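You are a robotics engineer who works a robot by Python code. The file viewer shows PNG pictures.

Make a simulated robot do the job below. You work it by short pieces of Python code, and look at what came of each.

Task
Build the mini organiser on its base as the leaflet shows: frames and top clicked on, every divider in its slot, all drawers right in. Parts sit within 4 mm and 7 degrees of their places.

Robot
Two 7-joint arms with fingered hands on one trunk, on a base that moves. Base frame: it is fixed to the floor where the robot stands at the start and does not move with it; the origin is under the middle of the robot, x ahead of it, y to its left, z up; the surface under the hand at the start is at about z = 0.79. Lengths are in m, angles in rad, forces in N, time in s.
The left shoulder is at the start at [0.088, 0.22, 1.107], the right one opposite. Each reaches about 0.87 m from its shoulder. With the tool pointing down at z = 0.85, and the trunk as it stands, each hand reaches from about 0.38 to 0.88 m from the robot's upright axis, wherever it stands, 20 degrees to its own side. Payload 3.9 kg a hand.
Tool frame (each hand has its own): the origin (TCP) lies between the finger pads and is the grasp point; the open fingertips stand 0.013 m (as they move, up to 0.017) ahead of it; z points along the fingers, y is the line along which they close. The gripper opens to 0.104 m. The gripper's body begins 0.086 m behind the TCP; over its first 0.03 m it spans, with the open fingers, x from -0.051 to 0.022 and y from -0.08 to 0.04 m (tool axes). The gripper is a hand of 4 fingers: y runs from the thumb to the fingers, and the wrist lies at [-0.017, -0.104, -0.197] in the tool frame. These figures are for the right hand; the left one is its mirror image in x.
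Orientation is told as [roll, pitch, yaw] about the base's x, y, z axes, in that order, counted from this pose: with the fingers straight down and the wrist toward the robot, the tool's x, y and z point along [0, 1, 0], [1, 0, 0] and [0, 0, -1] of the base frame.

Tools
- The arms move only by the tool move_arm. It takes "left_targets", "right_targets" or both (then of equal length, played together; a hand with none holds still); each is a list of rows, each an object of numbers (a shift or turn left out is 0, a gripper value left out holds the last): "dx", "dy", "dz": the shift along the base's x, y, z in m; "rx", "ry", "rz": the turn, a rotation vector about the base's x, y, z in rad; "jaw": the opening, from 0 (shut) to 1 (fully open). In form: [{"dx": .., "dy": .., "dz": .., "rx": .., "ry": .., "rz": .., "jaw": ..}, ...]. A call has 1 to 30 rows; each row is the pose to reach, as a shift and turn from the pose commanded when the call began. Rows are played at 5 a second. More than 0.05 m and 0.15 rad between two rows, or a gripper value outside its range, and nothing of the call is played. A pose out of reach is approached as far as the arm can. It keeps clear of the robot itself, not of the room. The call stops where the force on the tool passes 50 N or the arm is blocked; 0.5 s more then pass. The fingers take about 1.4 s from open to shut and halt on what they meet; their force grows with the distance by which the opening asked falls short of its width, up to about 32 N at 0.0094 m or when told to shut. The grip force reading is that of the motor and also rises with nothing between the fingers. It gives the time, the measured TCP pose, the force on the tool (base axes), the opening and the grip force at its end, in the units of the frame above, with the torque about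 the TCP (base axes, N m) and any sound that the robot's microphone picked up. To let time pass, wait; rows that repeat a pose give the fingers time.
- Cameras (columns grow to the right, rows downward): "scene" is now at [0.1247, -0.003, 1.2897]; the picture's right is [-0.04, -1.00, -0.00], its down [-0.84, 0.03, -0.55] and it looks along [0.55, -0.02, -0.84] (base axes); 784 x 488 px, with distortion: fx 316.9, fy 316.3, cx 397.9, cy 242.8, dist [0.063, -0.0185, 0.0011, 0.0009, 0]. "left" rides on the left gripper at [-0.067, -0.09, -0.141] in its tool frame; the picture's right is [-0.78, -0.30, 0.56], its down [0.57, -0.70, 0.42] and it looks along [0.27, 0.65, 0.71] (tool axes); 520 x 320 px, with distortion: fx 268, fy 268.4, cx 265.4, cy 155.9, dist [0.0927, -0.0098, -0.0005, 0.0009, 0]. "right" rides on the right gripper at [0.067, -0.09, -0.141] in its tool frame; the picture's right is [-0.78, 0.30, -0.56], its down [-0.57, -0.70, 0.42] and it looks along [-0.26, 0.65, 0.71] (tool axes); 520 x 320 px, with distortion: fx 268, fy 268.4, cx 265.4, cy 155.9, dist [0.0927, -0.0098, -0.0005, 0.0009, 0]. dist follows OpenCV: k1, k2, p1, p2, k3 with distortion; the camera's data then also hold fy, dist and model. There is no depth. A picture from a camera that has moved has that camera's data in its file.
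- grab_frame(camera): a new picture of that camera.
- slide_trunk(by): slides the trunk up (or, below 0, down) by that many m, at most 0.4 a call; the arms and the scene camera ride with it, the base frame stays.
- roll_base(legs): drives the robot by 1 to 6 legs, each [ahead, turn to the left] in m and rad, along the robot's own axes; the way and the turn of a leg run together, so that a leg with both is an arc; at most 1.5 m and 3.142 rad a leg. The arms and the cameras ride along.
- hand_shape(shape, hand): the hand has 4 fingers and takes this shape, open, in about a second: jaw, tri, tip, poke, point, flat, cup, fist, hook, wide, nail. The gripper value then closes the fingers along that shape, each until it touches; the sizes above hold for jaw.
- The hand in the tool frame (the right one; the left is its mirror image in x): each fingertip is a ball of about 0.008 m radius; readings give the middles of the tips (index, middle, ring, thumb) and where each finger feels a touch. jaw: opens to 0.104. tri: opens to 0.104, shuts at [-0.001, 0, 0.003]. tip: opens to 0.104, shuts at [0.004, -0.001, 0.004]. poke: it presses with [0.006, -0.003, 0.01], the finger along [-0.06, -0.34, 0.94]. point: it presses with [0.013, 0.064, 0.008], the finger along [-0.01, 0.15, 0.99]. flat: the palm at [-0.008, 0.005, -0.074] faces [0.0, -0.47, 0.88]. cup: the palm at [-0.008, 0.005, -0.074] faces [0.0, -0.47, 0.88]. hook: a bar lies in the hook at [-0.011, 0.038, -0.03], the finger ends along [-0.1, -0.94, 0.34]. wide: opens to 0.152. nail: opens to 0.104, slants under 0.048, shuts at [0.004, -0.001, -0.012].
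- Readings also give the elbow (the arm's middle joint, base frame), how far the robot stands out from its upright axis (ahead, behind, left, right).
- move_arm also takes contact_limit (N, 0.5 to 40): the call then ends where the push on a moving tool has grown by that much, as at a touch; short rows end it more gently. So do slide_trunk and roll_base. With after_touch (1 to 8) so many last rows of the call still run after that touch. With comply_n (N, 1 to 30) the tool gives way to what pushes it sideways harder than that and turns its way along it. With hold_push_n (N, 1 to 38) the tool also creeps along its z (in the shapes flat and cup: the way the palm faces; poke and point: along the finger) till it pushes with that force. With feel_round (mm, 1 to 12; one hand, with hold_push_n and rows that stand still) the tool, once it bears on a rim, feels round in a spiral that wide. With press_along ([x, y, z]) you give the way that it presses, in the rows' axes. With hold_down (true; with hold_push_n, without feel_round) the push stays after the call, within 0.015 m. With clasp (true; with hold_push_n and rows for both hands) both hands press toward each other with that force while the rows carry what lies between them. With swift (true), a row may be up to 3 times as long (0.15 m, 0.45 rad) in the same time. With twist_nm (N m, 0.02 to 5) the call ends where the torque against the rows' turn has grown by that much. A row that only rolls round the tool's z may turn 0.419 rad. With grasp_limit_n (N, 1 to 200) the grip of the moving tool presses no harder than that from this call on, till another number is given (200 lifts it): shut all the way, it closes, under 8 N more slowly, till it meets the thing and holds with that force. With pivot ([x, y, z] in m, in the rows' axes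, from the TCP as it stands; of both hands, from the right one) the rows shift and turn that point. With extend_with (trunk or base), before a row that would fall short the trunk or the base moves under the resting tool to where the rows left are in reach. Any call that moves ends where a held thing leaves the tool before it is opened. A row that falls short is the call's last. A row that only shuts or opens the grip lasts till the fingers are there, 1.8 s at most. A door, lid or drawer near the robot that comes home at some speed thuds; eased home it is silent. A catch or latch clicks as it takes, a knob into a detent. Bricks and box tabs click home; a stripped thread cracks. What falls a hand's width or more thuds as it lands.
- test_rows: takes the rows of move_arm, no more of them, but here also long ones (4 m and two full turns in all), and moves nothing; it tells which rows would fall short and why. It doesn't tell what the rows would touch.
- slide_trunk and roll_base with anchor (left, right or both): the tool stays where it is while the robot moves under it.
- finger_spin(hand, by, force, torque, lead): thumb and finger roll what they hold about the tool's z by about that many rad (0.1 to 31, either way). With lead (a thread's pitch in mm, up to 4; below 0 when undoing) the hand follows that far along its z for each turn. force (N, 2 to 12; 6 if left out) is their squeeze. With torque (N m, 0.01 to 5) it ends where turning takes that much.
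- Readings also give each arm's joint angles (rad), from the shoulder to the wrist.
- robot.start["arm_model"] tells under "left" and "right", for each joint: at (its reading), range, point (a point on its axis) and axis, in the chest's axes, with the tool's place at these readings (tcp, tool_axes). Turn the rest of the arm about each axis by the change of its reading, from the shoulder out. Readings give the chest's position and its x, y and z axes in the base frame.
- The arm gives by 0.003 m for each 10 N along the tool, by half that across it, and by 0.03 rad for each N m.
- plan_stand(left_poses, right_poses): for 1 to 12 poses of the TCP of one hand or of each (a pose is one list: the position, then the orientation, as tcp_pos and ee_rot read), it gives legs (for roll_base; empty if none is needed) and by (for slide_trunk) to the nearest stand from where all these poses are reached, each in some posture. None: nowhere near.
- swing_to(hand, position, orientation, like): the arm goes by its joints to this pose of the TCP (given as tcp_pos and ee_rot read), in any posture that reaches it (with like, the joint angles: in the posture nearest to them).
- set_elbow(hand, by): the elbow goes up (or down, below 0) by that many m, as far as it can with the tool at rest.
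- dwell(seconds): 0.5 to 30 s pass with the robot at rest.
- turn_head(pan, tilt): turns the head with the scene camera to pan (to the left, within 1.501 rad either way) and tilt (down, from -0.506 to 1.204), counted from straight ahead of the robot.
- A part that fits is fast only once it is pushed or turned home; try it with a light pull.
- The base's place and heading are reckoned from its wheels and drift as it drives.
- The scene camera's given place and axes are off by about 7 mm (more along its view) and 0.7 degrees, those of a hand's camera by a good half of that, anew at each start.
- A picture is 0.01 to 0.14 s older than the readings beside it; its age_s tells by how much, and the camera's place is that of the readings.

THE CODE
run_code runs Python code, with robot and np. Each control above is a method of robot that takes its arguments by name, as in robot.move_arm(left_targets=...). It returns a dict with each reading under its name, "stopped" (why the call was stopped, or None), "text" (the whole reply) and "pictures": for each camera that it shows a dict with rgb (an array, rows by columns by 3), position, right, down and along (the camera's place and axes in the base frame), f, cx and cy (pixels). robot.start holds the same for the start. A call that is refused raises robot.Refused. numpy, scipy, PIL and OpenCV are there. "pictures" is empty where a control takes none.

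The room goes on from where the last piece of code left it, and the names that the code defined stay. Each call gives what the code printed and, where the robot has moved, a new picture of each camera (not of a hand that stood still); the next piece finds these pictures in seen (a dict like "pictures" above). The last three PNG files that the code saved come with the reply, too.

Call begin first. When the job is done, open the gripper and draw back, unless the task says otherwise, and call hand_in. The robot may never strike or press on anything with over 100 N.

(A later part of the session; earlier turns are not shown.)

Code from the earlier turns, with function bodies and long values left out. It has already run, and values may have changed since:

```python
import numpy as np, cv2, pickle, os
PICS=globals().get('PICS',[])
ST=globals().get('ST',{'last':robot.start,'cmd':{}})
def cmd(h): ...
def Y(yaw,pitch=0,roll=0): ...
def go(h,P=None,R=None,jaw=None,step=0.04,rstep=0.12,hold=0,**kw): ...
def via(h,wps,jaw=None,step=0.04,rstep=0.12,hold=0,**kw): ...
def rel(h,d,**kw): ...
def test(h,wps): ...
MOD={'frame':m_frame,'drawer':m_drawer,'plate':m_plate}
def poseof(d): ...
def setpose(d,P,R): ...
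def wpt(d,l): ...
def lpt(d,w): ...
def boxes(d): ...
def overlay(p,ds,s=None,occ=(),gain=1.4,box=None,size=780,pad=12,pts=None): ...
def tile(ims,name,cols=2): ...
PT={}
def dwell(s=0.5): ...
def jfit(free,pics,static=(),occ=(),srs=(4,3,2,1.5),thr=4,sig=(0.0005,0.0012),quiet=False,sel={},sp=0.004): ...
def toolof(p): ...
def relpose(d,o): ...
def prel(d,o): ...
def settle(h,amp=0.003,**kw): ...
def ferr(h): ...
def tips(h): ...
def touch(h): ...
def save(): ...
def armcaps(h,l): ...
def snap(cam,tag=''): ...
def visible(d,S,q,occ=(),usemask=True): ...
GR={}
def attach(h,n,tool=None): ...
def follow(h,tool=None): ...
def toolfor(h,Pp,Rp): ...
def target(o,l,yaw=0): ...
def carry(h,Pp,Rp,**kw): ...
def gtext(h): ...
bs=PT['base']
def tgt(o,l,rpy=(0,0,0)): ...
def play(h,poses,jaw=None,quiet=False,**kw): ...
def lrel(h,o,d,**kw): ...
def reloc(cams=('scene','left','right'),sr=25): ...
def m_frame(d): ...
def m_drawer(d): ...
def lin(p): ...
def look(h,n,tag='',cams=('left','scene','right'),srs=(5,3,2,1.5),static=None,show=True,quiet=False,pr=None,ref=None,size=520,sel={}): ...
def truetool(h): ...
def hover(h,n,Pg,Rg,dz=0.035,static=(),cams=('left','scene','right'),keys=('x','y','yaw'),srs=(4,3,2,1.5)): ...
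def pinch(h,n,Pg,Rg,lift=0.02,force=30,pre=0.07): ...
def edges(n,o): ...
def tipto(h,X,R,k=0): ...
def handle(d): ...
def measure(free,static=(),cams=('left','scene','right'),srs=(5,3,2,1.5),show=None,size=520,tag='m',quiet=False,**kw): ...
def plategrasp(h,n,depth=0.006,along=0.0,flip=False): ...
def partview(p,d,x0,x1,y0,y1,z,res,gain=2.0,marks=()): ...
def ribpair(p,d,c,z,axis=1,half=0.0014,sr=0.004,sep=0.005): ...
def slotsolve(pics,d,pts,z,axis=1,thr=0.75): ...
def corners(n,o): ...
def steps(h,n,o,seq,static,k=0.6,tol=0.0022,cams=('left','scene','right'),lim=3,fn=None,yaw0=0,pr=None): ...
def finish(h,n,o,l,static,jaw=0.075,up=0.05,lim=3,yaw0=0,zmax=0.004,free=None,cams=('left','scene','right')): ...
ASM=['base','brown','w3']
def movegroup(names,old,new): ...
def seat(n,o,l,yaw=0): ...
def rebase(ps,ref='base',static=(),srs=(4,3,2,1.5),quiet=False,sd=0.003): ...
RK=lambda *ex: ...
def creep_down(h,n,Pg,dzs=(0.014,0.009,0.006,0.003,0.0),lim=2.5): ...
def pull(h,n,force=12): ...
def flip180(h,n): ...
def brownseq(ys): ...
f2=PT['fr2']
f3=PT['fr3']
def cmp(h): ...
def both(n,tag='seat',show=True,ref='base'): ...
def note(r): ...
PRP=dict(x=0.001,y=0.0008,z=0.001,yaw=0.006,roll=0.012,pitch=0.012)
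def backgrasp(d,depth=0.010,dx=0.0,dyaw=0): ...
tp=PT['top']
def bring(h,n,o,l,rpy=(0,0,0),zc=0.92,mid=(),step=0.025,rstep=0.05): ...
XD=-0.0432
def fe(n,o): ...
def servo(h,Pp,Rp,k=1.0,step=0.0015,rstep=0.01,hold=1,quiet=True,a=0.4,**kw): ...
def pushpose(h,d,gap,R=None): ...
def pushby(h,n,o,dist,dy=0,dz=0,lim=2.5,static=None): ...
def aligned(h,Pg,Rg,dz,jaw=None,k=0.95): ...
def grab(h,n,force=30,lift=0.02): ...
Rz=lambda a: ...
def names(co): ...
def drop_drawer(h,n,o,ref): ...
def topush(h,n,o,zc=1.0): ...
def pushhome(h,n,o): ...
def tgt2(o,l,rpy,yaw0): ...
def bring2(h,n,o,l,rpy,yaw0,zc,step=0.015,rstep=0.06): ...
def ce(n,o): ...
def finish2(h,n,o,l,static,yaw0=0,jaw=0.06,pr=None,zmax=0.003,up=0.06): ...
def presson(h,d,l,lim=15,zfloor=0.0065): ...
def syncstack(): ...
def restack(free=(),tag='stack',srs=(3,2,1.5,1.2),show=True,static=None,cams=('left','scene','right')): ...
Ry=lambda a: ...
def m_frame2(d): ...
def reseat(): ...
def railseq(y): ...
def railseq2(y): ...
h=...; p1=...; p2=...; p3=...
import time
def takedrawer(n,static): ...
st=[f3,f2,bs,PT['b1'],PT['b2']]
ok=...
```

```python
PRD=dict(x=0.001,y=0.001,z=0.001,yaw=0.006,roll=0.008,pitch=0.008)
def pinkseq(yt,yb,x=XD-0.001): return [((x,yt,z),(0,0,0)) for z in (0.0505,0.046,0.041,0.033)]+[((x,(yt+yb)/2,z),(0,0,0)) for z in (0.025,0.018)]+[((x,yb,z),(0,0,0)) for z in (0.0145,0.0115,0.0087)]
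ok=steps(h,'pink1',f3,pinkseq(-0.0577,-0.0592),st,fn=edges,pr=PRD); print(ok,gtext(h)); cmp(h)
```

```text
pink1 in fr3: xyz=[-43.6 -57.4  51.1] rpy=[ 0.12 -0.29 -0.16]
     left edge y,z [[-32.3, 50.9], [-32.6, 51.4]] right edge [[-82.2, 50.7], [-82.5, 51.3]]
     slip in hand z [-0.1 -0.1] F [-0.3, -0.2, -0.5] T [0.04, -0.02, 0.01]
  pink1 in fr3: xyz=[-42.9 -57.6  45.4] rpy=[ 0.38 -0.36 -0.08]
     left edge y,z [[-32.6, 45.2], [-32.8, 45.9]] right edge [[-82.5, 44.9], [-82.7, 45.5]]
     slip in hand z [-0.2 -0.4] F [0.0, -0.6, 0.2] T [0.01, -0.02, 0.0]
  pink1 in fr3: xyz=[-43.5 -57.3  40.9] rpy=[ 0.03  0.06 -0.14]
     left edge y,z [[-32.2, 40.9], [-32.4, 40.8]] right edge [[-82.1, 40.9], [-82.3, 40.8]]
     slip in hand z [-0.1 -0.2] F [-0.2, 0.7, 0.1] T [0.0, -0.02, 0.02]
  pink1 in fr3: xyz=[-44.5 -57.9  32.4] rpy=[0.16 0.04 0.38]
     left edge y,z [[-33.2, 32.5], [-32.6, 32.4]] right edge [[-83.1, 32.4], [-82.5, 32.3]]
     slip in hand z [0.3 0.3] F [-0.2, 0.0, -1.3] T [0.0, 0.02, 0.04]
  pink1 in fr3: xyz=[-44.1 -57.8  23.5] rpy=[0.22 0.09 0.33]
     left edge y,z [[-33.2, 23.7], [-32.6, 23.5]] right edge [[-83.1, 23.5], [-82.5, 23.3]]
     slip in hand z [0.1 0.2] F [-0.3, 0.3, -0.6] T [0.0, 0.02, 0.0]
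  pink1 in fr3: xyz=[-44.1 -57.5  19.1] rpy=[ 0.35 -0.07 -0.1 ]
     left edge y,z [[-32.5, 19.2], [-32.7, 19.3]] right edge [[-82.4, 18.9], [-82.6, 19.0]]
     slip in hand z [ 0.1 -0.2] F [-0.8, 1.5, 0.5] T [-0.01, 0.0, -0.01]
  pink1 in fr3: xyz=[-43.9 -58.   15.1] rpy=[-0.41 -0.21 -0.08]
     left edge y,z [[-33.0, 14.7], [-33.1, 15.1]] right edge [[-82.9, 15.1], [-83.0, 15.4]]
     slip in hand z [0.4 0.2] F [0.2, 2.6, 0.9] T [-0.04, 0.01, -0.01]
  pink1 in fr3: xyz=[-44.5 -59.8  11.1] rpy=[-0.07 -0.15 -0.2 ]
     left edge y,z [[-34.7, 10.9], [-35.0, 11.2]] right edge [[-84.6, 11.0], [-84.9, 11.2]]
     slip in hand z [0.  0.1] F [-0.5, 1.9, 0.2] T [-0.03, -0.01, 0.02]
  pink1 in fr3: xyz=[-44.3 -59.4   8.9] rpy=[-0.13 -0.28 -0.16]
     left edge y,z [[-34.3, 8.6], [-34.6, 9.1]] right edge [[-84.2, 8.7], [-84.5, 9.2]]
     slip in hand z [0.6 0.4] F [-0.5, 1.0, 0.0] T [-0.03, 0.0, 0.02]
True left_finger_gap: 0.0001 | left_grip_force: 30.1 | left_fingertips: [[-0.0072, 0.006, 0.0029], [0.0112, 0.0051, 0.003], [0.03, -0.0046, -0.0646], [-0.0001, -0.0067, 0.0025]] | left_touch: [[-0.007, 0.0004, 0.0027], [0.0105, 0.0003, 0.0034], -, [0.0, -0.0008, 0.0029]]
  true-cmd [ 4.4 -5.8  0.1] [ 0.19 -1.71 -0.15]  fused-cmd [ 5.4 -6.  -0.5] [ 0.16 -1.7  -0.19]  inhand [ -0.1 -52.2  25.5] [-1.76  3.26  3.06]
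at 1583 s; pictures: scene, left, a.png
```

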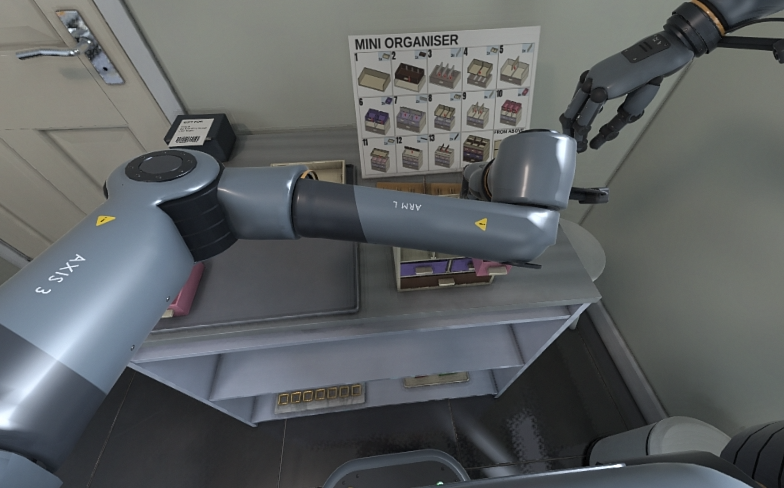

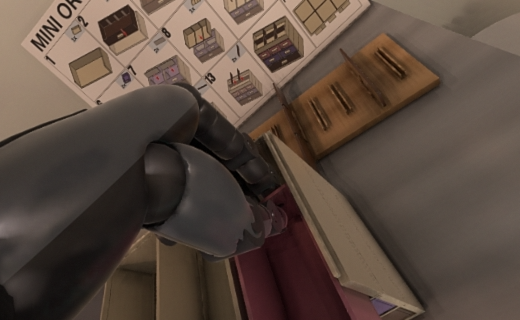

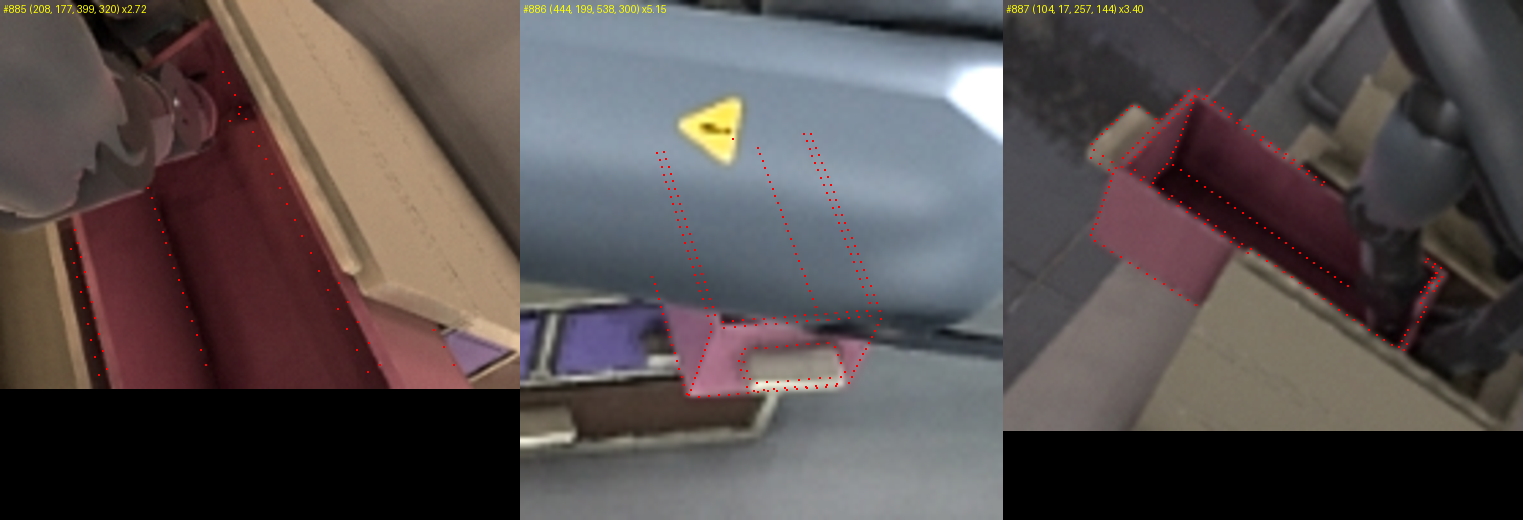

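```python
def drop_drawer(h,n,o,ref):
    d=PT[n]; z=relpose(d,o)[0][2]; fl=o['f']
    r=lrel(h,o,(0.001,0,-max(z-fl+0.0003,0)),step=0.001,contact_limit=3,hold=1,quiet=True)
    rel(h,(0,0,0),jaw=0.05,hold=3,quiet=True); GR.pop(h); print(gtext(h))
    r=rel(h,(0.002,0,0.016),step=0.002,contact_limit=3,quiet=True); rel(h,(0,0,0.05),step=0.01,hold=1,quiet=True); dwell()
    d['z']=o['z']+fl; d['roll']=d['pitch']=0
    ps=[snap(c,n+' down') for c in ('left','scene','right')]
    rebase(ps,ref,static=[tp]+[PT[m] for m in ('pink2','pink3') if m not in ASM and m!=n])
    jfit([(d,['x','y','z','yaw','roll','pitch'])],ps,static=st,occ=PT.values(),srs=(4,3,2,1.5)); prel(d,o)
    tile([overlay(p,[d,o],occ=PT.values(),size=520) for p in ps],'a.png',3)
    l=relpose(d,o)[0]; return abs(l[2]-fl)<0.0018 and abs(d['roll'])<0.035 and abs(d['pitch'])<0.03
def topush(h,n,o,zc=1.045):
    d=PT[n]; d['z']=o['z']+o['f']; d['roll']=d['pitch']=0
    Pq=cmd(h)[0]; go(h,np.r_[Pq[:2],max(zc,Pq[2])],jaw=0,step=0.015,grasp_limit_n=12,hold=2,quiet=True)
    Pa,Rq=pushpose(h,d,0.022); Pb,_=pushpose(h,d,-0.042)
    wp=[(np.r_[Pa[:2]+[0.07,0.02],zc],Y(-45)),(np.r_[Pa[:2],zc-0.02],Rq),(Pa+[0,0,0.03],Rq)]
    t=test(h,wp+[(Pa,Rq),(Pb,Rq)])
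    if not t.startswith('every'): print(t[:500]); return False
    via(h,wp,step=0.02,rstep=0.07,quiet=True); r=go(h,Pa,Rq,step=0.005,contact_limit=3,hold=1,quiet=True); settle(h,0.002); dwell()
    e=poseof(d)[1].T@(tips(h)[1]-handle(d)); print('mid tip rel handle',(e*1000).round(1))
    if r['stopped']: return False
    lrel(h,o,(-0.015-e[0],-e[1],-0.001-e[2]),step=0.003,hold=1,quiet=True); dwell(); return True
if drop_drawer(h,'pink1',f3,'fr3'):
    ASM.append('pink1'); save(); print(topush(h,'pink1',f3))
```

```text
left_finger_gap: 0.0049 | left_grip_force: 0.1 | left_fingertips: [[-0.0078, 0.0104, 0.0038], [0.0109, 0.0107, 0.003], [0.0303, -0.0071, -0.0547], [0.0011, -0.011, 0.0025]]
  fr3 x=350.2(0.4) y=-244.4(0.4) yaw=-0.75(0.15) n [218, 409, 311]
  med 0.51 pic shifts [[-0.0, -0.2, -0.0], [0.0, 0.0, 0.1], [-0.1, -0.3, 0.0]]
  pink1 x=308.3(0.3) y=-303.6(0.5) z=889.8(0.5) yaw=-2.19(0.42) roll=1.08(0.80) pitch=-0.69(0.58) n [75, 212, 182]
  med 0.5 pic shifts [[-0.0, 0.3, 0.1], [-0.7, 0.2, 0.0], [0.1, -0.7, 0.2]]
  pink1 in fr3: xyz=[-41.1 -59.8   8.6] rpy=[ 1.08 -0.69 -1.44]
mid tip rel handle [-25.   -7.3   0.5]
True
at 1608 s; pictures: scene, left, a.png
```

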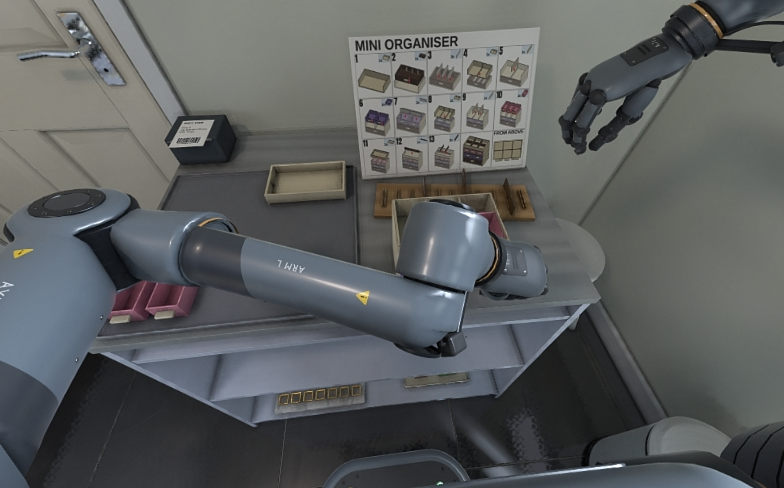

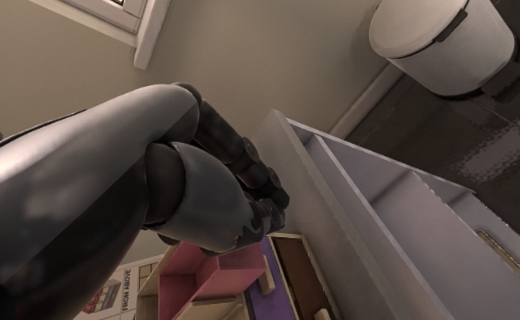

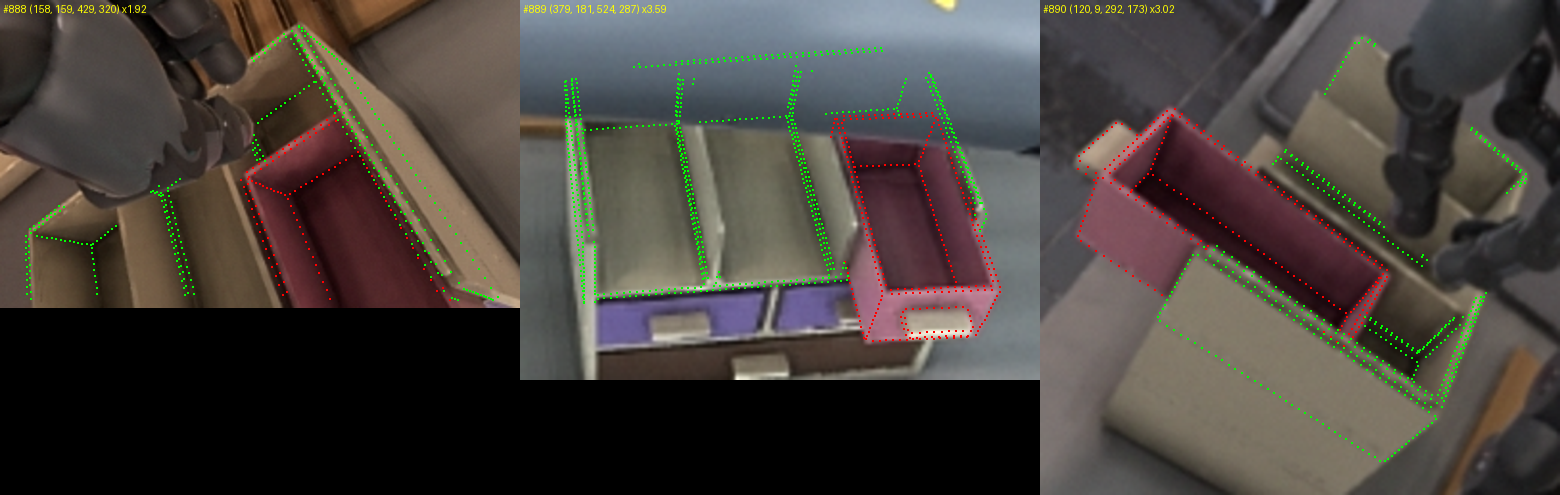

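```python
def mkgroup(names):
    o=[]
    for n in names:
        d=PT[n]
        for b_ in np.array(boxes(d)):
            c=lpt(bs,wpt(d,b_)); o.append(np.array([c.min(0),c.max(0)]))
    G=dict(name='G',type='group',x=bs['x'],y=bs['y'],z=bs['z'],yaw=bs['yaw'],roll=0,pitch=0,D=0.11,W=0.18,H=0.14,bx=o); return G
MOD['group']=lambda d:d['bx']
NOM={}
def nominal(n,l,yaw=0): NOM[n]=(np.array(l,float),yaw); setpose(PT[n],*tgt(bs,l,(0,0,yaw)))
ZF=0.0917
for n,l in dict(fr2=(0,0,0.0459),fr3=(0,0,ZF),brown=(-0.0019,0,0.0068),purA=(-0.0019,0.0448,0.053),purB=(-0.0019,-0.0448,0.053),b3=(-0.0025,0,0.0533),b1=(-0.0027,0.0295,ZF+0.0078),b2=(-0.003,-0.0296,ZF+0.0078)).items(): nominal(n,l)
f2['H']=0.0458; bs['H']=0.0459; f2['f']=0.0071
def gfit(ps,free=(),sd=0.003,srs=(4,3,2,1.5),quiet=False,show=True,static=None):
    names=['base']+[n for n in NOM]; G=mkgroup(names); oc=[PT[n] for n in PT if n not in names]+[G]
    stt=static if static is not None else [PT[m] for m in ('top','pink2','pink3') if m not in ASM and all(d_ is not PT[m] for d_,_ in free) and not any(g_[0]==m for g_ in GR.values())]
    jfit([(G,dict(x=sd,y=sd,yaw=sd*6))]+list(free),ps,static=stt,occ=oc,srs=srs,quiet=quiet)
    o=dict(bs); bs['x'],bs['y'],bs['yaw']=G['x'],G['y'],G['yaw']; movegroup([m for m in ASM if m!='base' and all(d_ is not PT[m] for d_,_ in free)],o,bs)
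    for d_,_ in free: prel(d_,f3)
    if show: tile([overlay(p,[d_ for d_,_ in free]+[G],occ=oc,size=520) for p in ps],'a.png',3)
    return G
t0=time.time()
ps=[snap(c_,'g') for c_ in ('left','scene','right')]+[p for p in PICS if p['id'] in (888,889,890)]
G=gfit(ps,[(p1,['x','y','yaw'])],srs=(5,4,3,2,1.5)); print(time.time()-t0)
```

```text
G x=350.5(0.3) y=-246.9(0.3) yaw=-0.31(0.08) n [299, 27, 651, 346, 1013, 469]
  pink1 x=308.7(0.3) y=-305.5(0.3) yaw=-1.75(0.24) n [93, 0, 187, 87, 218, 182]
  med 0.35 pic shifts [[0.6, -0.0, -0.1], [-0.0, -0.0, 0.2], [0.0, 0.4, 0.4], [-0.1, 0.0, -0.4], [0.0, 0.2, 0.2], [-0.0, 0.3, 0.2]]
  pink1 in fr3: xyz=[-41.5 -58.8   7.3] rpy=[ 0.    0.   -1.44]
21.978245973587036
at 1611 s; pictures: a.png
```

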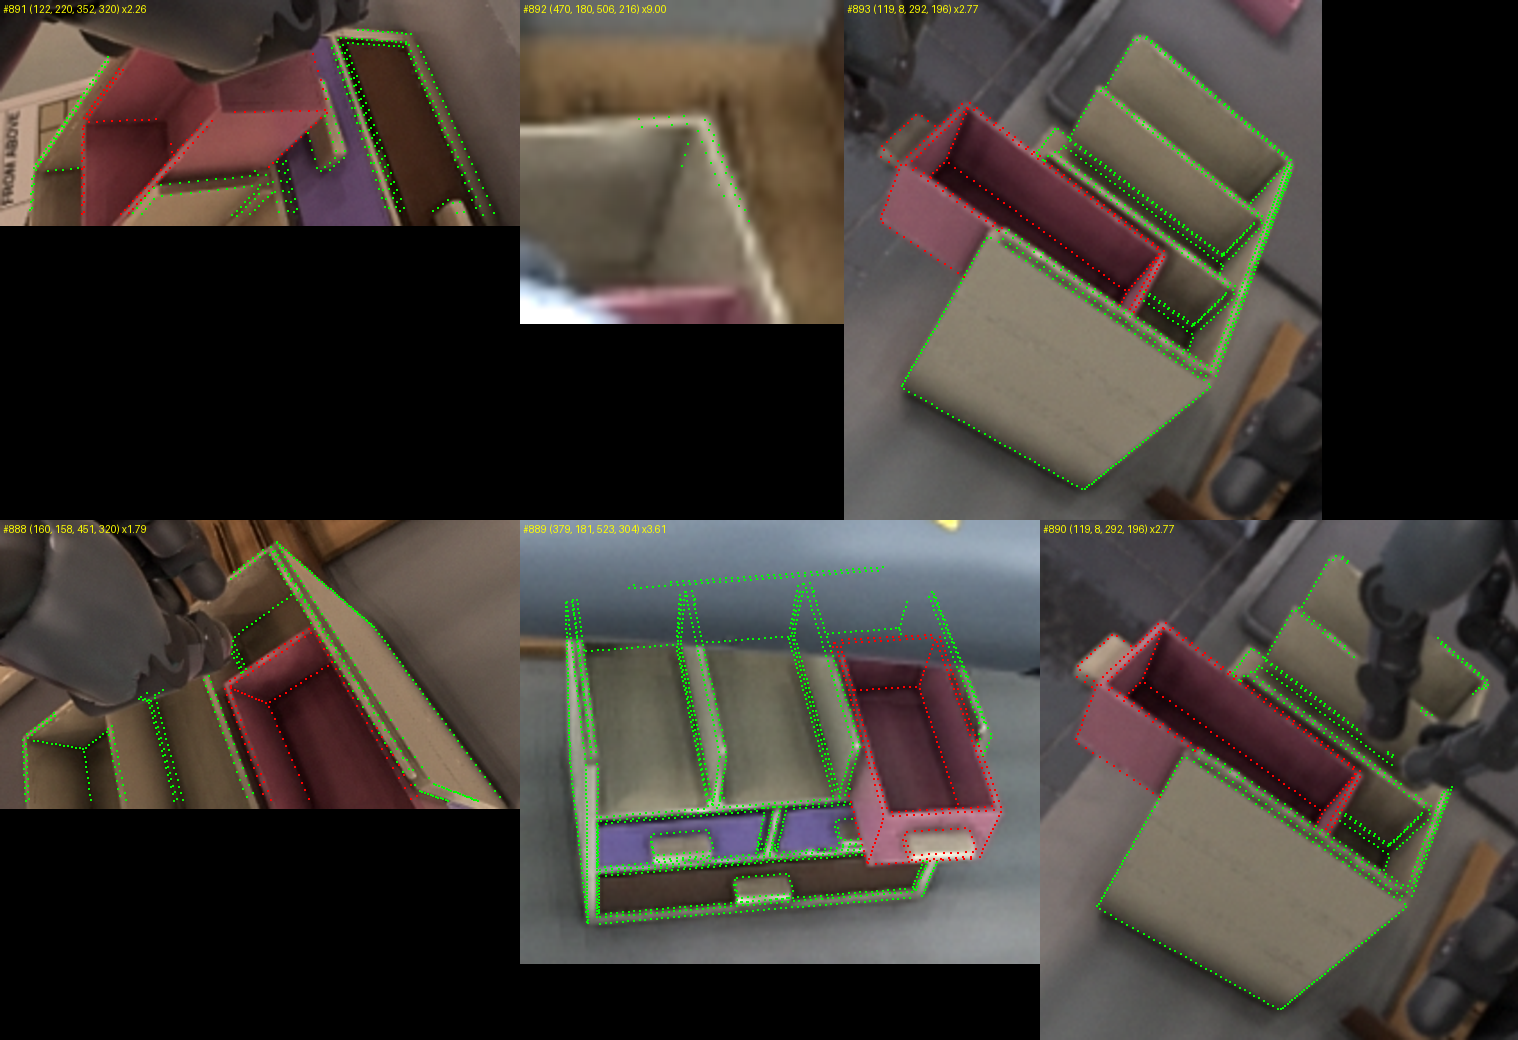

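```python
def pushby(h,n,o,dist,dy=0,dz=0,lim=2.5):
    d=PT[n]; t0=lpt(d,tips(h)[1])[0]; gap=(-d['D']/2-d['hl'])-(t0+0.008)
    r=lrel(h,o,(dist,dy,dz),step=0.002,contact_limit=lim,hold=2,quiet=True); dwell()
    t1=lpt(d,tips(h)[1])[0]; mv=max(0,t1-t0-gap); P,R=poseof(d); setpose(d,P+R[:,0]*mv,R)
    ps=[snap(c,'push '+n) for c in ('left','scene','right')]
    gfit(ps,[(d,dict(x=0.003,y=0.0007,yaw=0.01))],sd=0.001,srs=(4,2.5,1.5),quiet=True)
    print('  stack',round(bs['x'],4),round(bs['y'],4),round(np.degrees(bs['yaw']),2),' mid tip rel handle',((tips(h)[1]-handle(d))*1000).round(1),ST['last'][h+'_ft_force'],[l for l in ST['last']['text'].split('\n') if l.startswith(h+'_touch')])
    return r
def pushhome(h,n,o,xh=-0.0016):
    d=PT[n]; e=poseof(d)[1].T@(tips(h)[1]-handle(d)); rem=xh-relpose(d,o)[0][0]; print('to go',round(rem*1000,1),(e*1000).round(1))
    r=pushby(h,n,o,(-0.0078-e[0])+rem-0.009,dy=-e[1]*0.7)
    if r['stopped']: return False
    rem=xh-relpose(d,o)[0][0]
    if not 0.005<rem<0.013: print('unexpected',rem); return False
    r=pushby(h,n,o,rem+0.001)
    lrel(h,o,(-0.015,0,0),step=0.004,quiet=True); rel(h,(-0.005,0,0.11),step=0.015,hold=1,quiet=True); dwell()
    ps=[snap(c,n+' home') for c in ('left','scene','right')]
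    gfit(ps,[(d,dict(x=0.003,y=0.0007,yaw=0.01))],sd=0.001,srs=(3,2,1.5)); return True
print(pushhome(h,'pink1',f3))
```

```text
to go 39.9 [-14.1   3.3  -1. ]
  pink1 in fr3: xyz=[-11.7 -59.5   7.3] rpy=[ 0.    0.   -1.27]
  stack 0.3507 -0.2467 -0.29  mid tip rel handle [-6.5  2.9 -1.6] [-0.4, -0.5, 1.5] []
  pink1 in fr3: xyz=[ -0.2 -59.4   7.3] rpy=[ 0.    0.   -1.14]
  stack 0.351 -0.2471 -0.18  mid tip rel handle [-8.   2.5 -1.3] [-1.4, -0.3, 0.1] []
  G x=350.9(0.3) y=-246.9(0.3) yaw=-0.24(0.11) n [544, 634, 618]
  pink1 x=349.6(0.5) y=-306.4(0.3) yaw=-1.01(0.33) n [199, 0, 128]
  med 0.36 pic shifts [[-0.0, -0.1, -0.1], [0.0, 0.1, 0.0], [-0.0, 0.4, 0.2]]
  pink1 in fr3: xyz=[ -1.1 -59.5   7.3] rpy=[ 0.    0.   -0.77]
True
at 1634 s; pictures: scene, left, a.png
```

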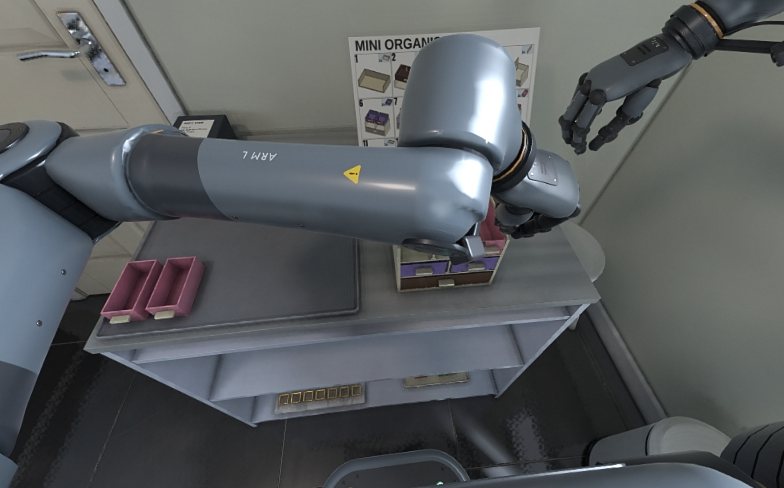

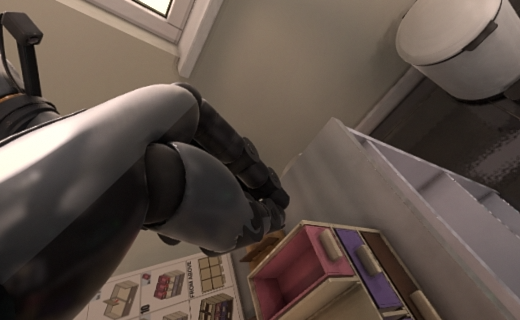

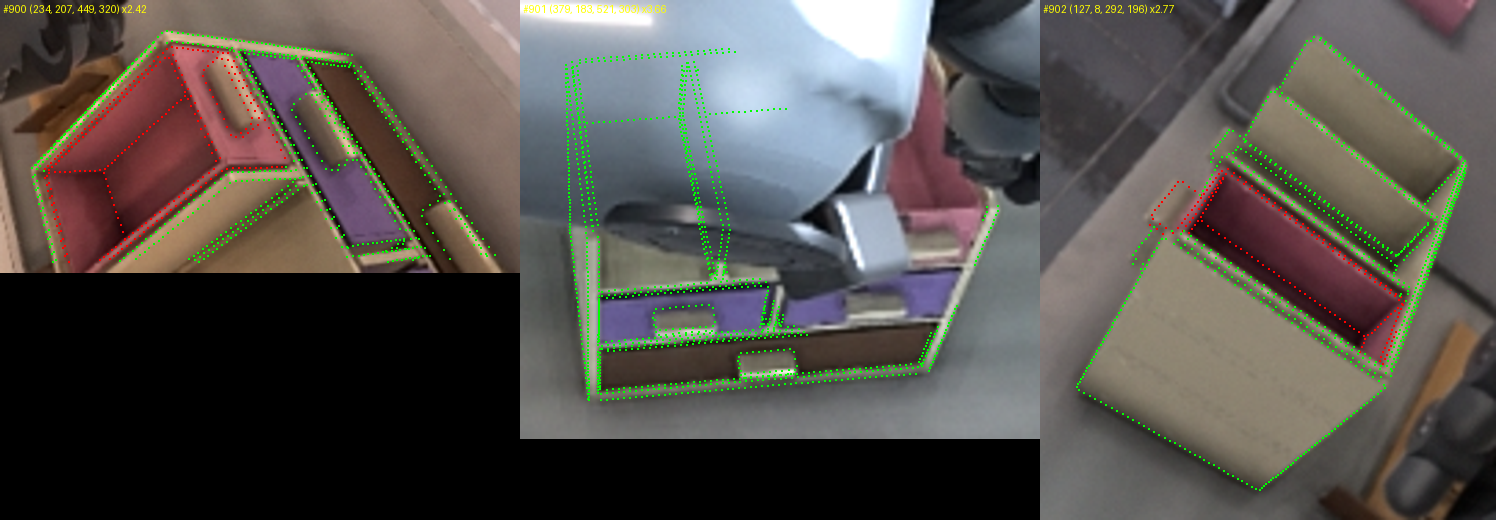

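```python
nominal('pink1',(-0.0016,-0.0593,ZF+0.0073)); save()
def takedrawer(n,static,dy=0.001):
    d=PT[n]; Pg,Rg=backgrasp(d,depth=0.009); Pg=Pg+[0,dy,0]
    Pc=aligned(h,Pg,Rg,0.022)
    if creep_down(h,n,Pc,dzs=(0.018,0.012,0.006,0.0)) and grab(h,n):
        ps=look(h,n,static=static,ref=f3); cmp(h); print((lpt(d,tips(h))*1000).round(1)); return True
def topink(n,static):
    Pg,Rg=backgrasp(PT[n])
    wp=[(np.array([0.29,-0.15,1.05]),Y(-70)),(np.array([0.38,0.06,1.02]),Y(-30)),(Pg+[0,0,0.14],Rg),(Pg+[0,0,0.07],Rg)]
    t=test(h,wp+[(Pg,Rg)])
    if not t.startswith('every'): print(t[:400]); return False
    via(h,wp,jaw=0.1,step=0.025,rstep=0.07,quiet=True); hover(h,n,Pg,Rg,dz=0.033,static=static); return True
st=[f3,f2,bs,PT['b1'],PT['b2'],p1]
if topink('pink2',[tp,f3,f2,bs]) and takedrawer('pink2',[tp,p3,f3,f2,bs]):
    if bring(h,'pink2',f3,(XD-0.004,0.006,0.07),zc=0.96):
        ps=look(h,'pink2',static=st,ref=f3); edges('pink2',f3); cmp(h)
        ok=steps(h,'pink2',f3,[((XD,0,z),(0,0,0)) for z in (0.063,0.058,0.054)],st,fn=fe,pr=PRD)
```

```text
ferr [ 4.84 -5.39  1.25  0.49 -1.31 -0.21]
  pink2 x=340.6(0.5) y=241.9(0.3) yaw=-0.02(0.32) n [97, 242, 60]
  med 0.32 pic shifts [[-0.5, 0.5, 0.1], [-0.1, 0.2, 0.2], [-0.1, 0.4, 0.3]]
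tips in part [[68.8, -13.1, 60.9], [68.5, 4.7, 60.6], [47.1, 24.0, 119.2], [41.2, -5.0, 61.7]]
offset [ 5.1 -5.7  0.7]
0.018 idx [63.3 -7.2 45.8] mid [62.9 10.6 45.5] thumb [35.6  1.  46.6] [0.3, 0.3, -0.3] []
0.012 idx [63.5 -7.5 39.4] mid [63.1 10.3 39.1] thumb [35.8  0.7 40.2] [0.2, -0.1, 0.4] []
0.006 idx [64.9 -7.4 34.1] mid [64.5 10.4 33.9] thumb [37.3  0.7 35. ] [-0.8, -0.3, 0.5] []
0.0 idx [64.5 -7.2 28.4] mid [64.1 10.6 28.1] thumb [36.9  0.9 29.2] [-0.5, 0.1, -0.1] []
left_finger_gap: 0.0 | left_grip_force: 29.3 | left_fingertips: [[-0.0073, 0.007, 0.0046], [0.0106, 0.0071, 0.003], [0.0296, -0.0075, -0.0613], [-0.0001, -0.0048, 0.003]] | left_touch: [[-0.0069, 0.0031, 0.0035], [0.0117, 0.0018, 0.003], -, [0.0007, 0.0001, 0.002]]
left t=1656 P=[0.3912 0.243  0.8425] rpy=[ 0.6 -1.4 -0.1] err=[ 5.3 -5.3 -1.4] rerr=[ 0.6 -1.4 -0.1] F=[-0.1, 0.4, 0.8] T=[0.0, -0.02, -0.03] gap=0.0 grip=30.0
left_finger_gap: 0.0 | left_grip_force: 30.4 | left_fingertips: [[-0.0073, 0.007, 0.0046], [0.0106, 0.0071, 0.003], [0.0299, -0.0042, -0.0644], [-0.0001, -0.0055, 0.002]] | left_touch: [[-0.0068, 0.002, 0.004], [0.0107, 0.0027, 0.003], -, [0.0017, 0.0001, 0.0021]]
  pink2 x=342.7(0.6) y=242.6(0.4) z=812.7(0.6) yaw=1.10(0.33) roll=0.83(0.31) pitch=0.61(0.63) n [89, 215, 25]
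  med 0.31 pic shifts [[-0.4, 0.2, 0.1], [-0.0, 0.2, 0.1], [-0.1, 0.4, 0.2]]
  pink2 in fr3: xyz=[-10.2 489.4 -68.5] rpy=[0.83 0.61 1.34]
  true-cmd [ 5.6 -5.  -0.9] [ 0.59 -1.35 -0.05]  fused-cmd [ 5.6 -5.2 -0.8] [ 0.59 -1.38 -0.09]  inhand [ -1.1 -49.5  29.2] [0.26 1.98 1.16]
[[55.5 -7.6 26.6]
 [55.9 10.3 28.1]
 [42.7 30.2 95. ]
 [43.1 -0.1 28.7]]
left t=1663 P=[ 0.3561 -0.246   0.9821] rpy=[ 0.1 -3.3 -1. ] err=[ 3.9 -5.3  0. ] rerr=[ 0.2 -1.3  0.4] F=[0.0, -0.5, -1.0] T=[0.0, -0.02, 0.0] gap=0.0 grip=30.2
left_finger_gap: 0.0 | left_grip_force: 29.9 | left_fingertips: [[-0.0075, 0.0061, 0.004], [0.0112, 0.0059, 0.0026], [0.0301, -0.0043, -0.0648], [-0.0001, -0.0055, 0.002]] | left_touch: [[-0.0065, 0.0017, 0.0037], [0.0108, 0.0017, 0.0028], -, [0.0, -0.0005, 0.0018]]
  pink2 x=306.6(0.4) y=-249.0(0.3) z=949.3(0.4) yaw=0.73(0.28) roll=-0.83(0.37) pitch=-0.12(0.50) n [90, 131, 102]
  med 0.32 pic shifts [[-0.4, 0.2, 0.2], [-0.1, 0.1, 0.2], [0.0, 0.2, 0.0]]
  pink2 in fr3: xyz=[-44.3  -2.3  68.1] rpy=[-0.83 -0.12  0.97]
     left edge y,z [[21.8, 67.6], [23.5, 67.9]] right edge [[-28.1, 68.4], [-26.4, 68.6]]
  true-cmd [ 4.9 -6.9 -1.7] [ 0.2  -1.32  0.33]  fused-cmd [ 5.2 -6.9 -1.7] [ 0.22 -1.34  0.31]  inhand [ -2.3 -52.1  28.1] [-0.74  3.18  1.8 ]
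  pink2 in fr3: xyz=[-40.3  -1.7  62.2] rpy=[ 0.12 -0.35 -0.22]
     left edge y,z [[23.4, 62.0], [23.0, 62.6]] right edge [[-26.5, 61.8], [-26.9, 62.5]]
  true-cmd [ 6.5 -8.  -1.6] [ 0.42 -1.5   0.2 ]  fused-cmd [ 7.  -8.  -1.2] [ 0.45 -1.52  0.21]  inhand [ -2.1 -51.8  27.8] [-0.88  3.2   1.61]
     slip in hand z [-0.3 -0.2] F [-0.3, -0.1, -0.2] T [0.02, -0.02, 0.01]
  pink2 in fr3: xyz=[-42.4   0.8  58.2] rpy=[-0.01 -0.43 -0.37]
     left edge y,z [[26.0, 57.8], [25.4, 58.6]] right edge [[-23.9, 57.8], [-24.5, 58.6]]
  true-cmd [ 5.6 -6.2 -0.8] [ 0.32 -1.64  0.02]  fused-cmd [ 5.8 -6.6 -0.5] [ 0.37 -1.67 -0.02]  inhand [ -2.1 -51.7  27.6] [-0.96  3.13  1.44]
     slip in hand z [-0.1 -0.3] F [-0.2, 0.9, -0.5] T [-0.03, -0.01, 0.01]
  pink2 in fr3: xyz=[-43.6   0.7  54.4] rpy=[0.03 0.02 0.01]
     left edge y,z [[25.7, 54.5], [25.7, 54.4]] right edge [[-24.2, 54.4], [-24.2, 54.4]]
  true-cmd [ 4.8 -5.8 -0.4] [ 0.33 -1.39  0.22]  fused-cmd [ 5.  -5.3  0. ] [ 0.34 -1.44  0.2 ]  inhand [ -2.1 -51.6  27.8] [-0.97  3.11  1.37]
     slip in hand z [0.3 0.2] F [0.4, 0.3, -0.5] T [0.03, -0.03, -0.01]
at 1671 s; pictures: scene, left, a.png
```

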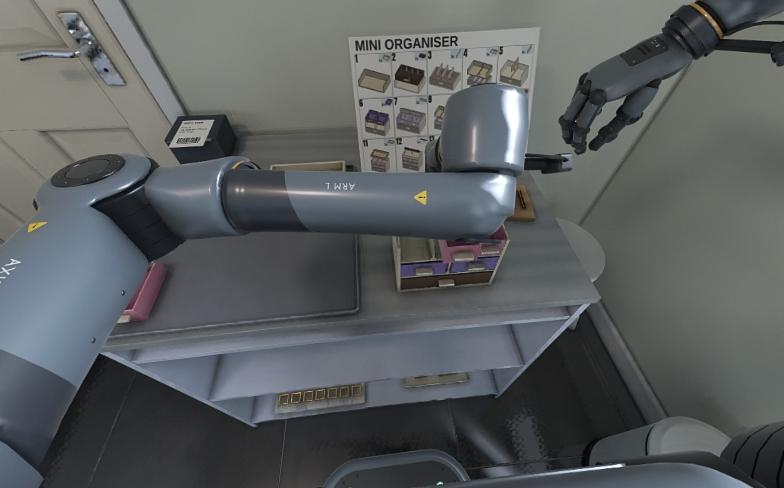

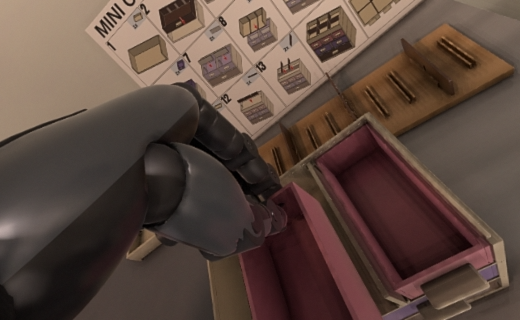

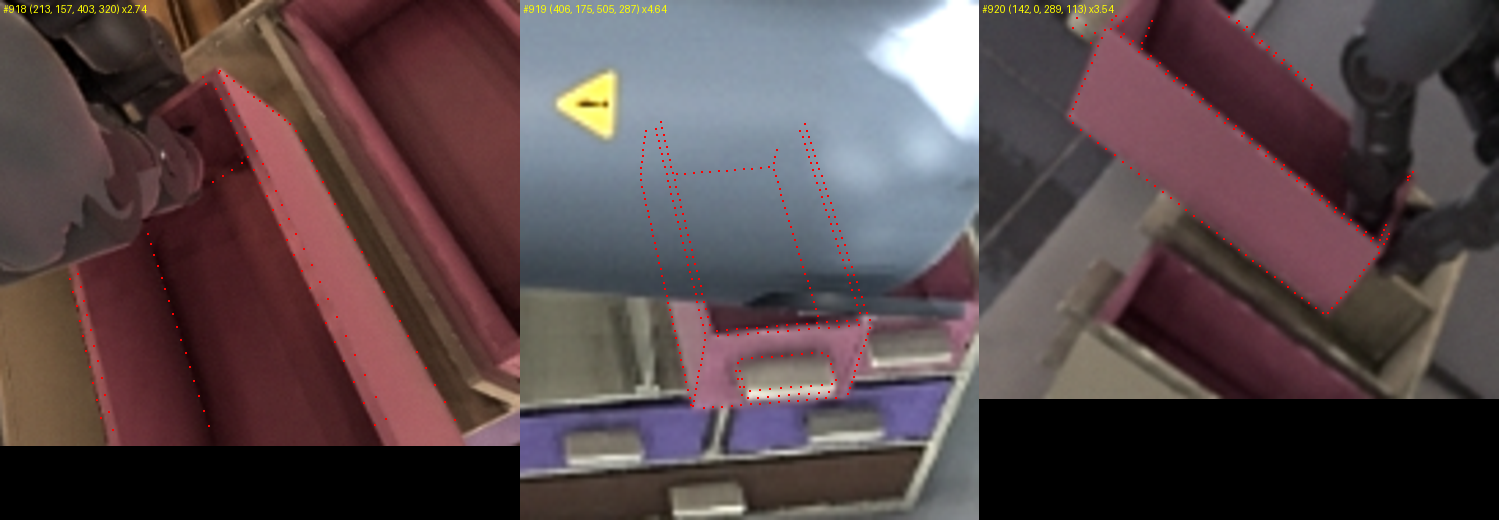

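```python
ok=steps(h,'pink2',f3,pinkseq(0,0,XD-0.0005),st,fn=edges,pr=PRD); print(ok,gtext(h)); cmp(h)
```

```text
pink2 in fr3: xyz=[-43.2   0.8  50.6] rpy=[-0.    0.1  -0.14]
     left edge y,z [[25.8, 50.7], [25.6, 50.5]] right edge [[-24.1, 50.7], [-24.3, 50.5]]
     slip in hand z [-0.1  0.1] F [0.0, 0.5, -0.9] T [0.02, -0.02, 0.01]
  pink2 in fr3: xyz=[-45.    0.6  45.6] rpy=[ 0.01  0.11 -0.24]
     left edge y,z [[25.8, 45.7], [25.4, 45.5]] right edge [[-24.1, 45.7], [-24.5, 45.5]]
     slip in hand z [0.1 0.1] F [0.0, 0.3, -0.5] T [-0.01, -0.01, 0.02]
  pink2 in fr3: xyz=[-43.3  -0.2  41.1] rpy=[-0.16  0.11 -0.34]
     left edge y,z [[25.1, 41.1], [24.5, 40.9]] right edge [[-24.8, 41.3], [-25.4, 41.0]]
     slip in hand z [0.  0.2] F [0.2, 0.3, -0.3] T [0.02, -0.03, 0.0]
  pink2 in fr3: xyz=[-45.4  -0.3  32.9] rpy=[-0.35  0.23  0.04]
     left edge y,z [[24.6, 32.9], [24.7, 32.5]] right edge [[-25.3, 33.2], [-25.2, 32.8]]
     slip in hand z [-0.1  0.1] F [-0.9, -0.5, -0.1] T [-0.01, -0.04, -0.05]
  pink2 in fr3: xyz=[-43.3  -1.8  25.5] rpy=[-0.15 -0.11  0.04]
     left edge y,z [[23.1, 25.3], [23.2, 25.5]] right edge [[-26.8, 25.5], [-26.7, 25.7]]
     slip in hand z [-0.1  0.1] F [0.9, -0.2, 0.0] T [-0.01, -0.03, 0.01]
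  pink2 in fr3: xyz=[-42.8  -1.5  17.4] rpy=[-0.1  -0.42  0.28]
     left edge y,z [[23.2, 17.0], [23.7, 17.7]] right edge [[-26.7, 17.0], [-26.2, 17.8]]
     slip in hand z [0.9 0.3] F [0.4, 0.4, -0.4] T [0.03, 0.0, -0.01]
  pink2 in fr3: xyz=[-43.6  -0.2  14. ] rpy=[-0.11 -0.23  0.42]
     left edge y,z [[24.3, 13.8], [25.1, 14.2]] right edge [[-25.5, 13.9], [-24.8, 14.3]]
     slip in hand z [0.5 0. ] F [0.4, 0.1, -0.9] T [0.0, 0.01, -0.03]
  pink2 in fr3: xyz=[-43.2   0.8  11.5] rpy=[ 0.09 -0.14 -0.3 ]
     left edge y,z [[26.0, 11.4], [25.4, 11.7]] right edge [[-23.9, 11.4], [-24.5, 11.6]]
     slip in hand z [-0.7 -0.5] F [0.1, -1.1, -0.7] T [0.01, -0.01, -0.03]
  STOP stopped in row 5 (left hand): the force on the tool changed by as much as was asked; the comman
  pink2 in fr3: xyz=[-43.8  -0.1  11.2] rpy=[ 0.58 -0.08 -0.5 ]
     left edge y,z [[25.3, 11.4], [24.4, 11.5]] right edge [[-24.6, 10.9], [-25.5, 11.0]]
     slip in hand z [-0.8 -0.9] F [-0.2, 0.3, 1.5] T [0.04, -0.04, 0.0]
  HALT
False left_finger_gap: 0.0 | left_grip_force: 30.3 | left_fingertips: [[-0.0068, 0.0062, 0.0018], [0.0112, 0.0059, 0.0026], [0.0301, -0.0043, -0.0648], [0.0005, -0.0057, 0.0022]] | left_touch: [[-0.0065, 0.0011, 0.0026], [0.0109, 0.001, 0.0031], -, [0.0007, -0.0006, 0.0029]]
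  true-cmd [ 5.2 -7.3  0.3] [ 0.28 -1.54 -0.14]  fused-cmd [ 5.2 -6.7  0.6] [ 0.35 -1.58 -0.16]  inhand [ -2.1 -52.3  27.4] [-1.01  2.95  0.98]
at 1684 s; pictures: scene, left, a.png
```

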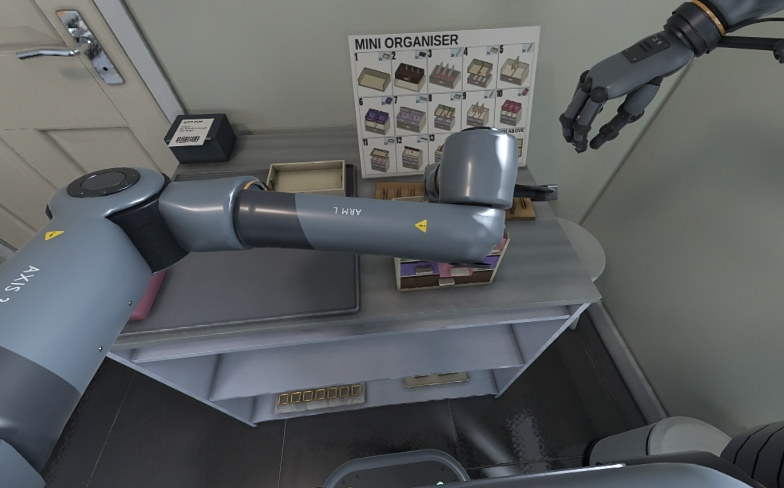

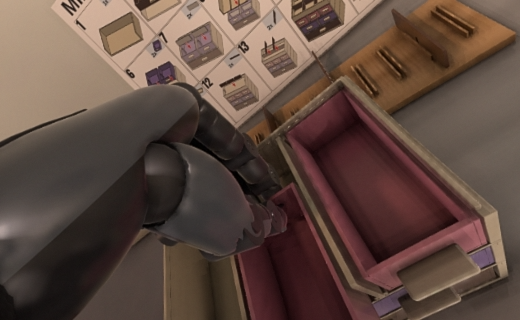

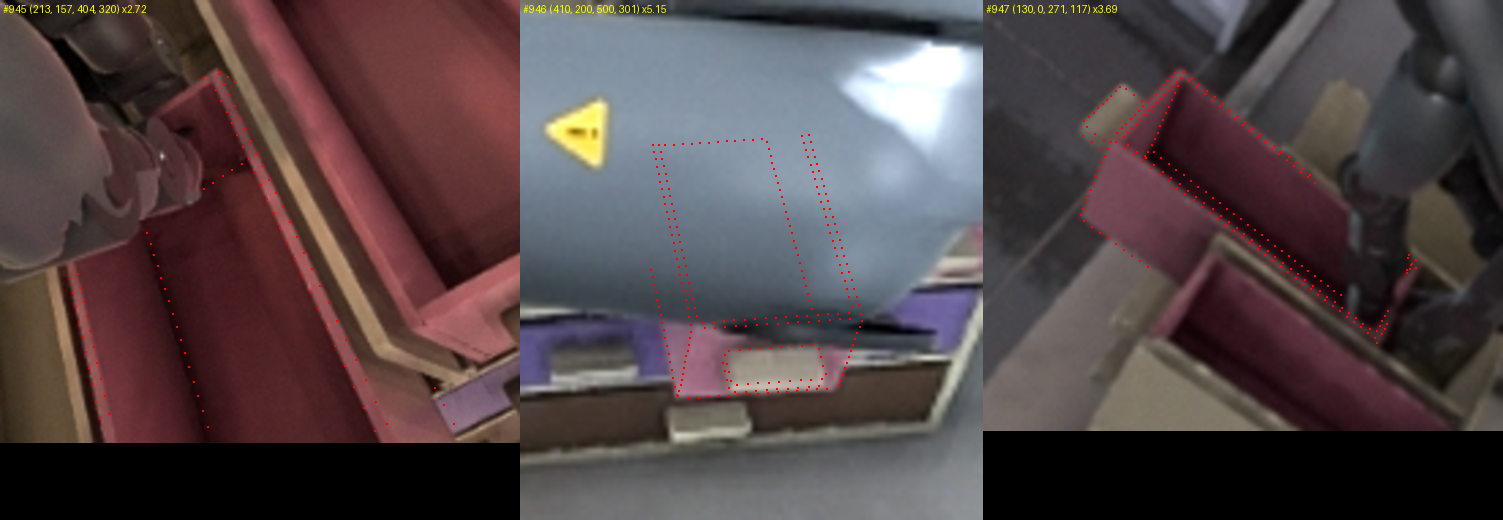

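```python
ps=[snap(c_,'g') for c_ in ('left','scene','right')]
G=gfit(ps,[(p2,['x','y','z','yaw','roll','pitch'])],sd=0.001,srs=(3,2,1.5)); edges('pink2',f3); attach(h,'pink2',toolof(ps[0]))
tile([overlay(ps[0],[],box=(330,240,440,320),size=780),overlay(ps[0],[],box=(215,160,325,270),size=600)],'b.png',2)
```

```text
G x=350.6(0.3) y=-246.8(0.4) yaw=-0.34(0.09) n [610, 646, 534]
  pink2 x=306.7(0.5) y=-246.4(0.6) z=892.7(0.4) yaw=-0.88(0.36) roll=1.06(0.53) pitch=-0.19(0.62) n [66, 100, 154]
  med 0.38 pic shifts [[0.2, 0.2, 0.1], [-0.0, 0.2, 0.0], [0.0, 0.2, 0.1]]
  pink2 in fr3: xyz=[-43.9   0.1  11.5] rpy=[ 1.06 -0.19 -0.54]
     left edge y,z [[25.5, 11.8], [24.6, 12.1]] right edge [[-24.4, 10.8], [-25.3, 11.2]]
at 1684 s; pictures: a.png, b.png
```

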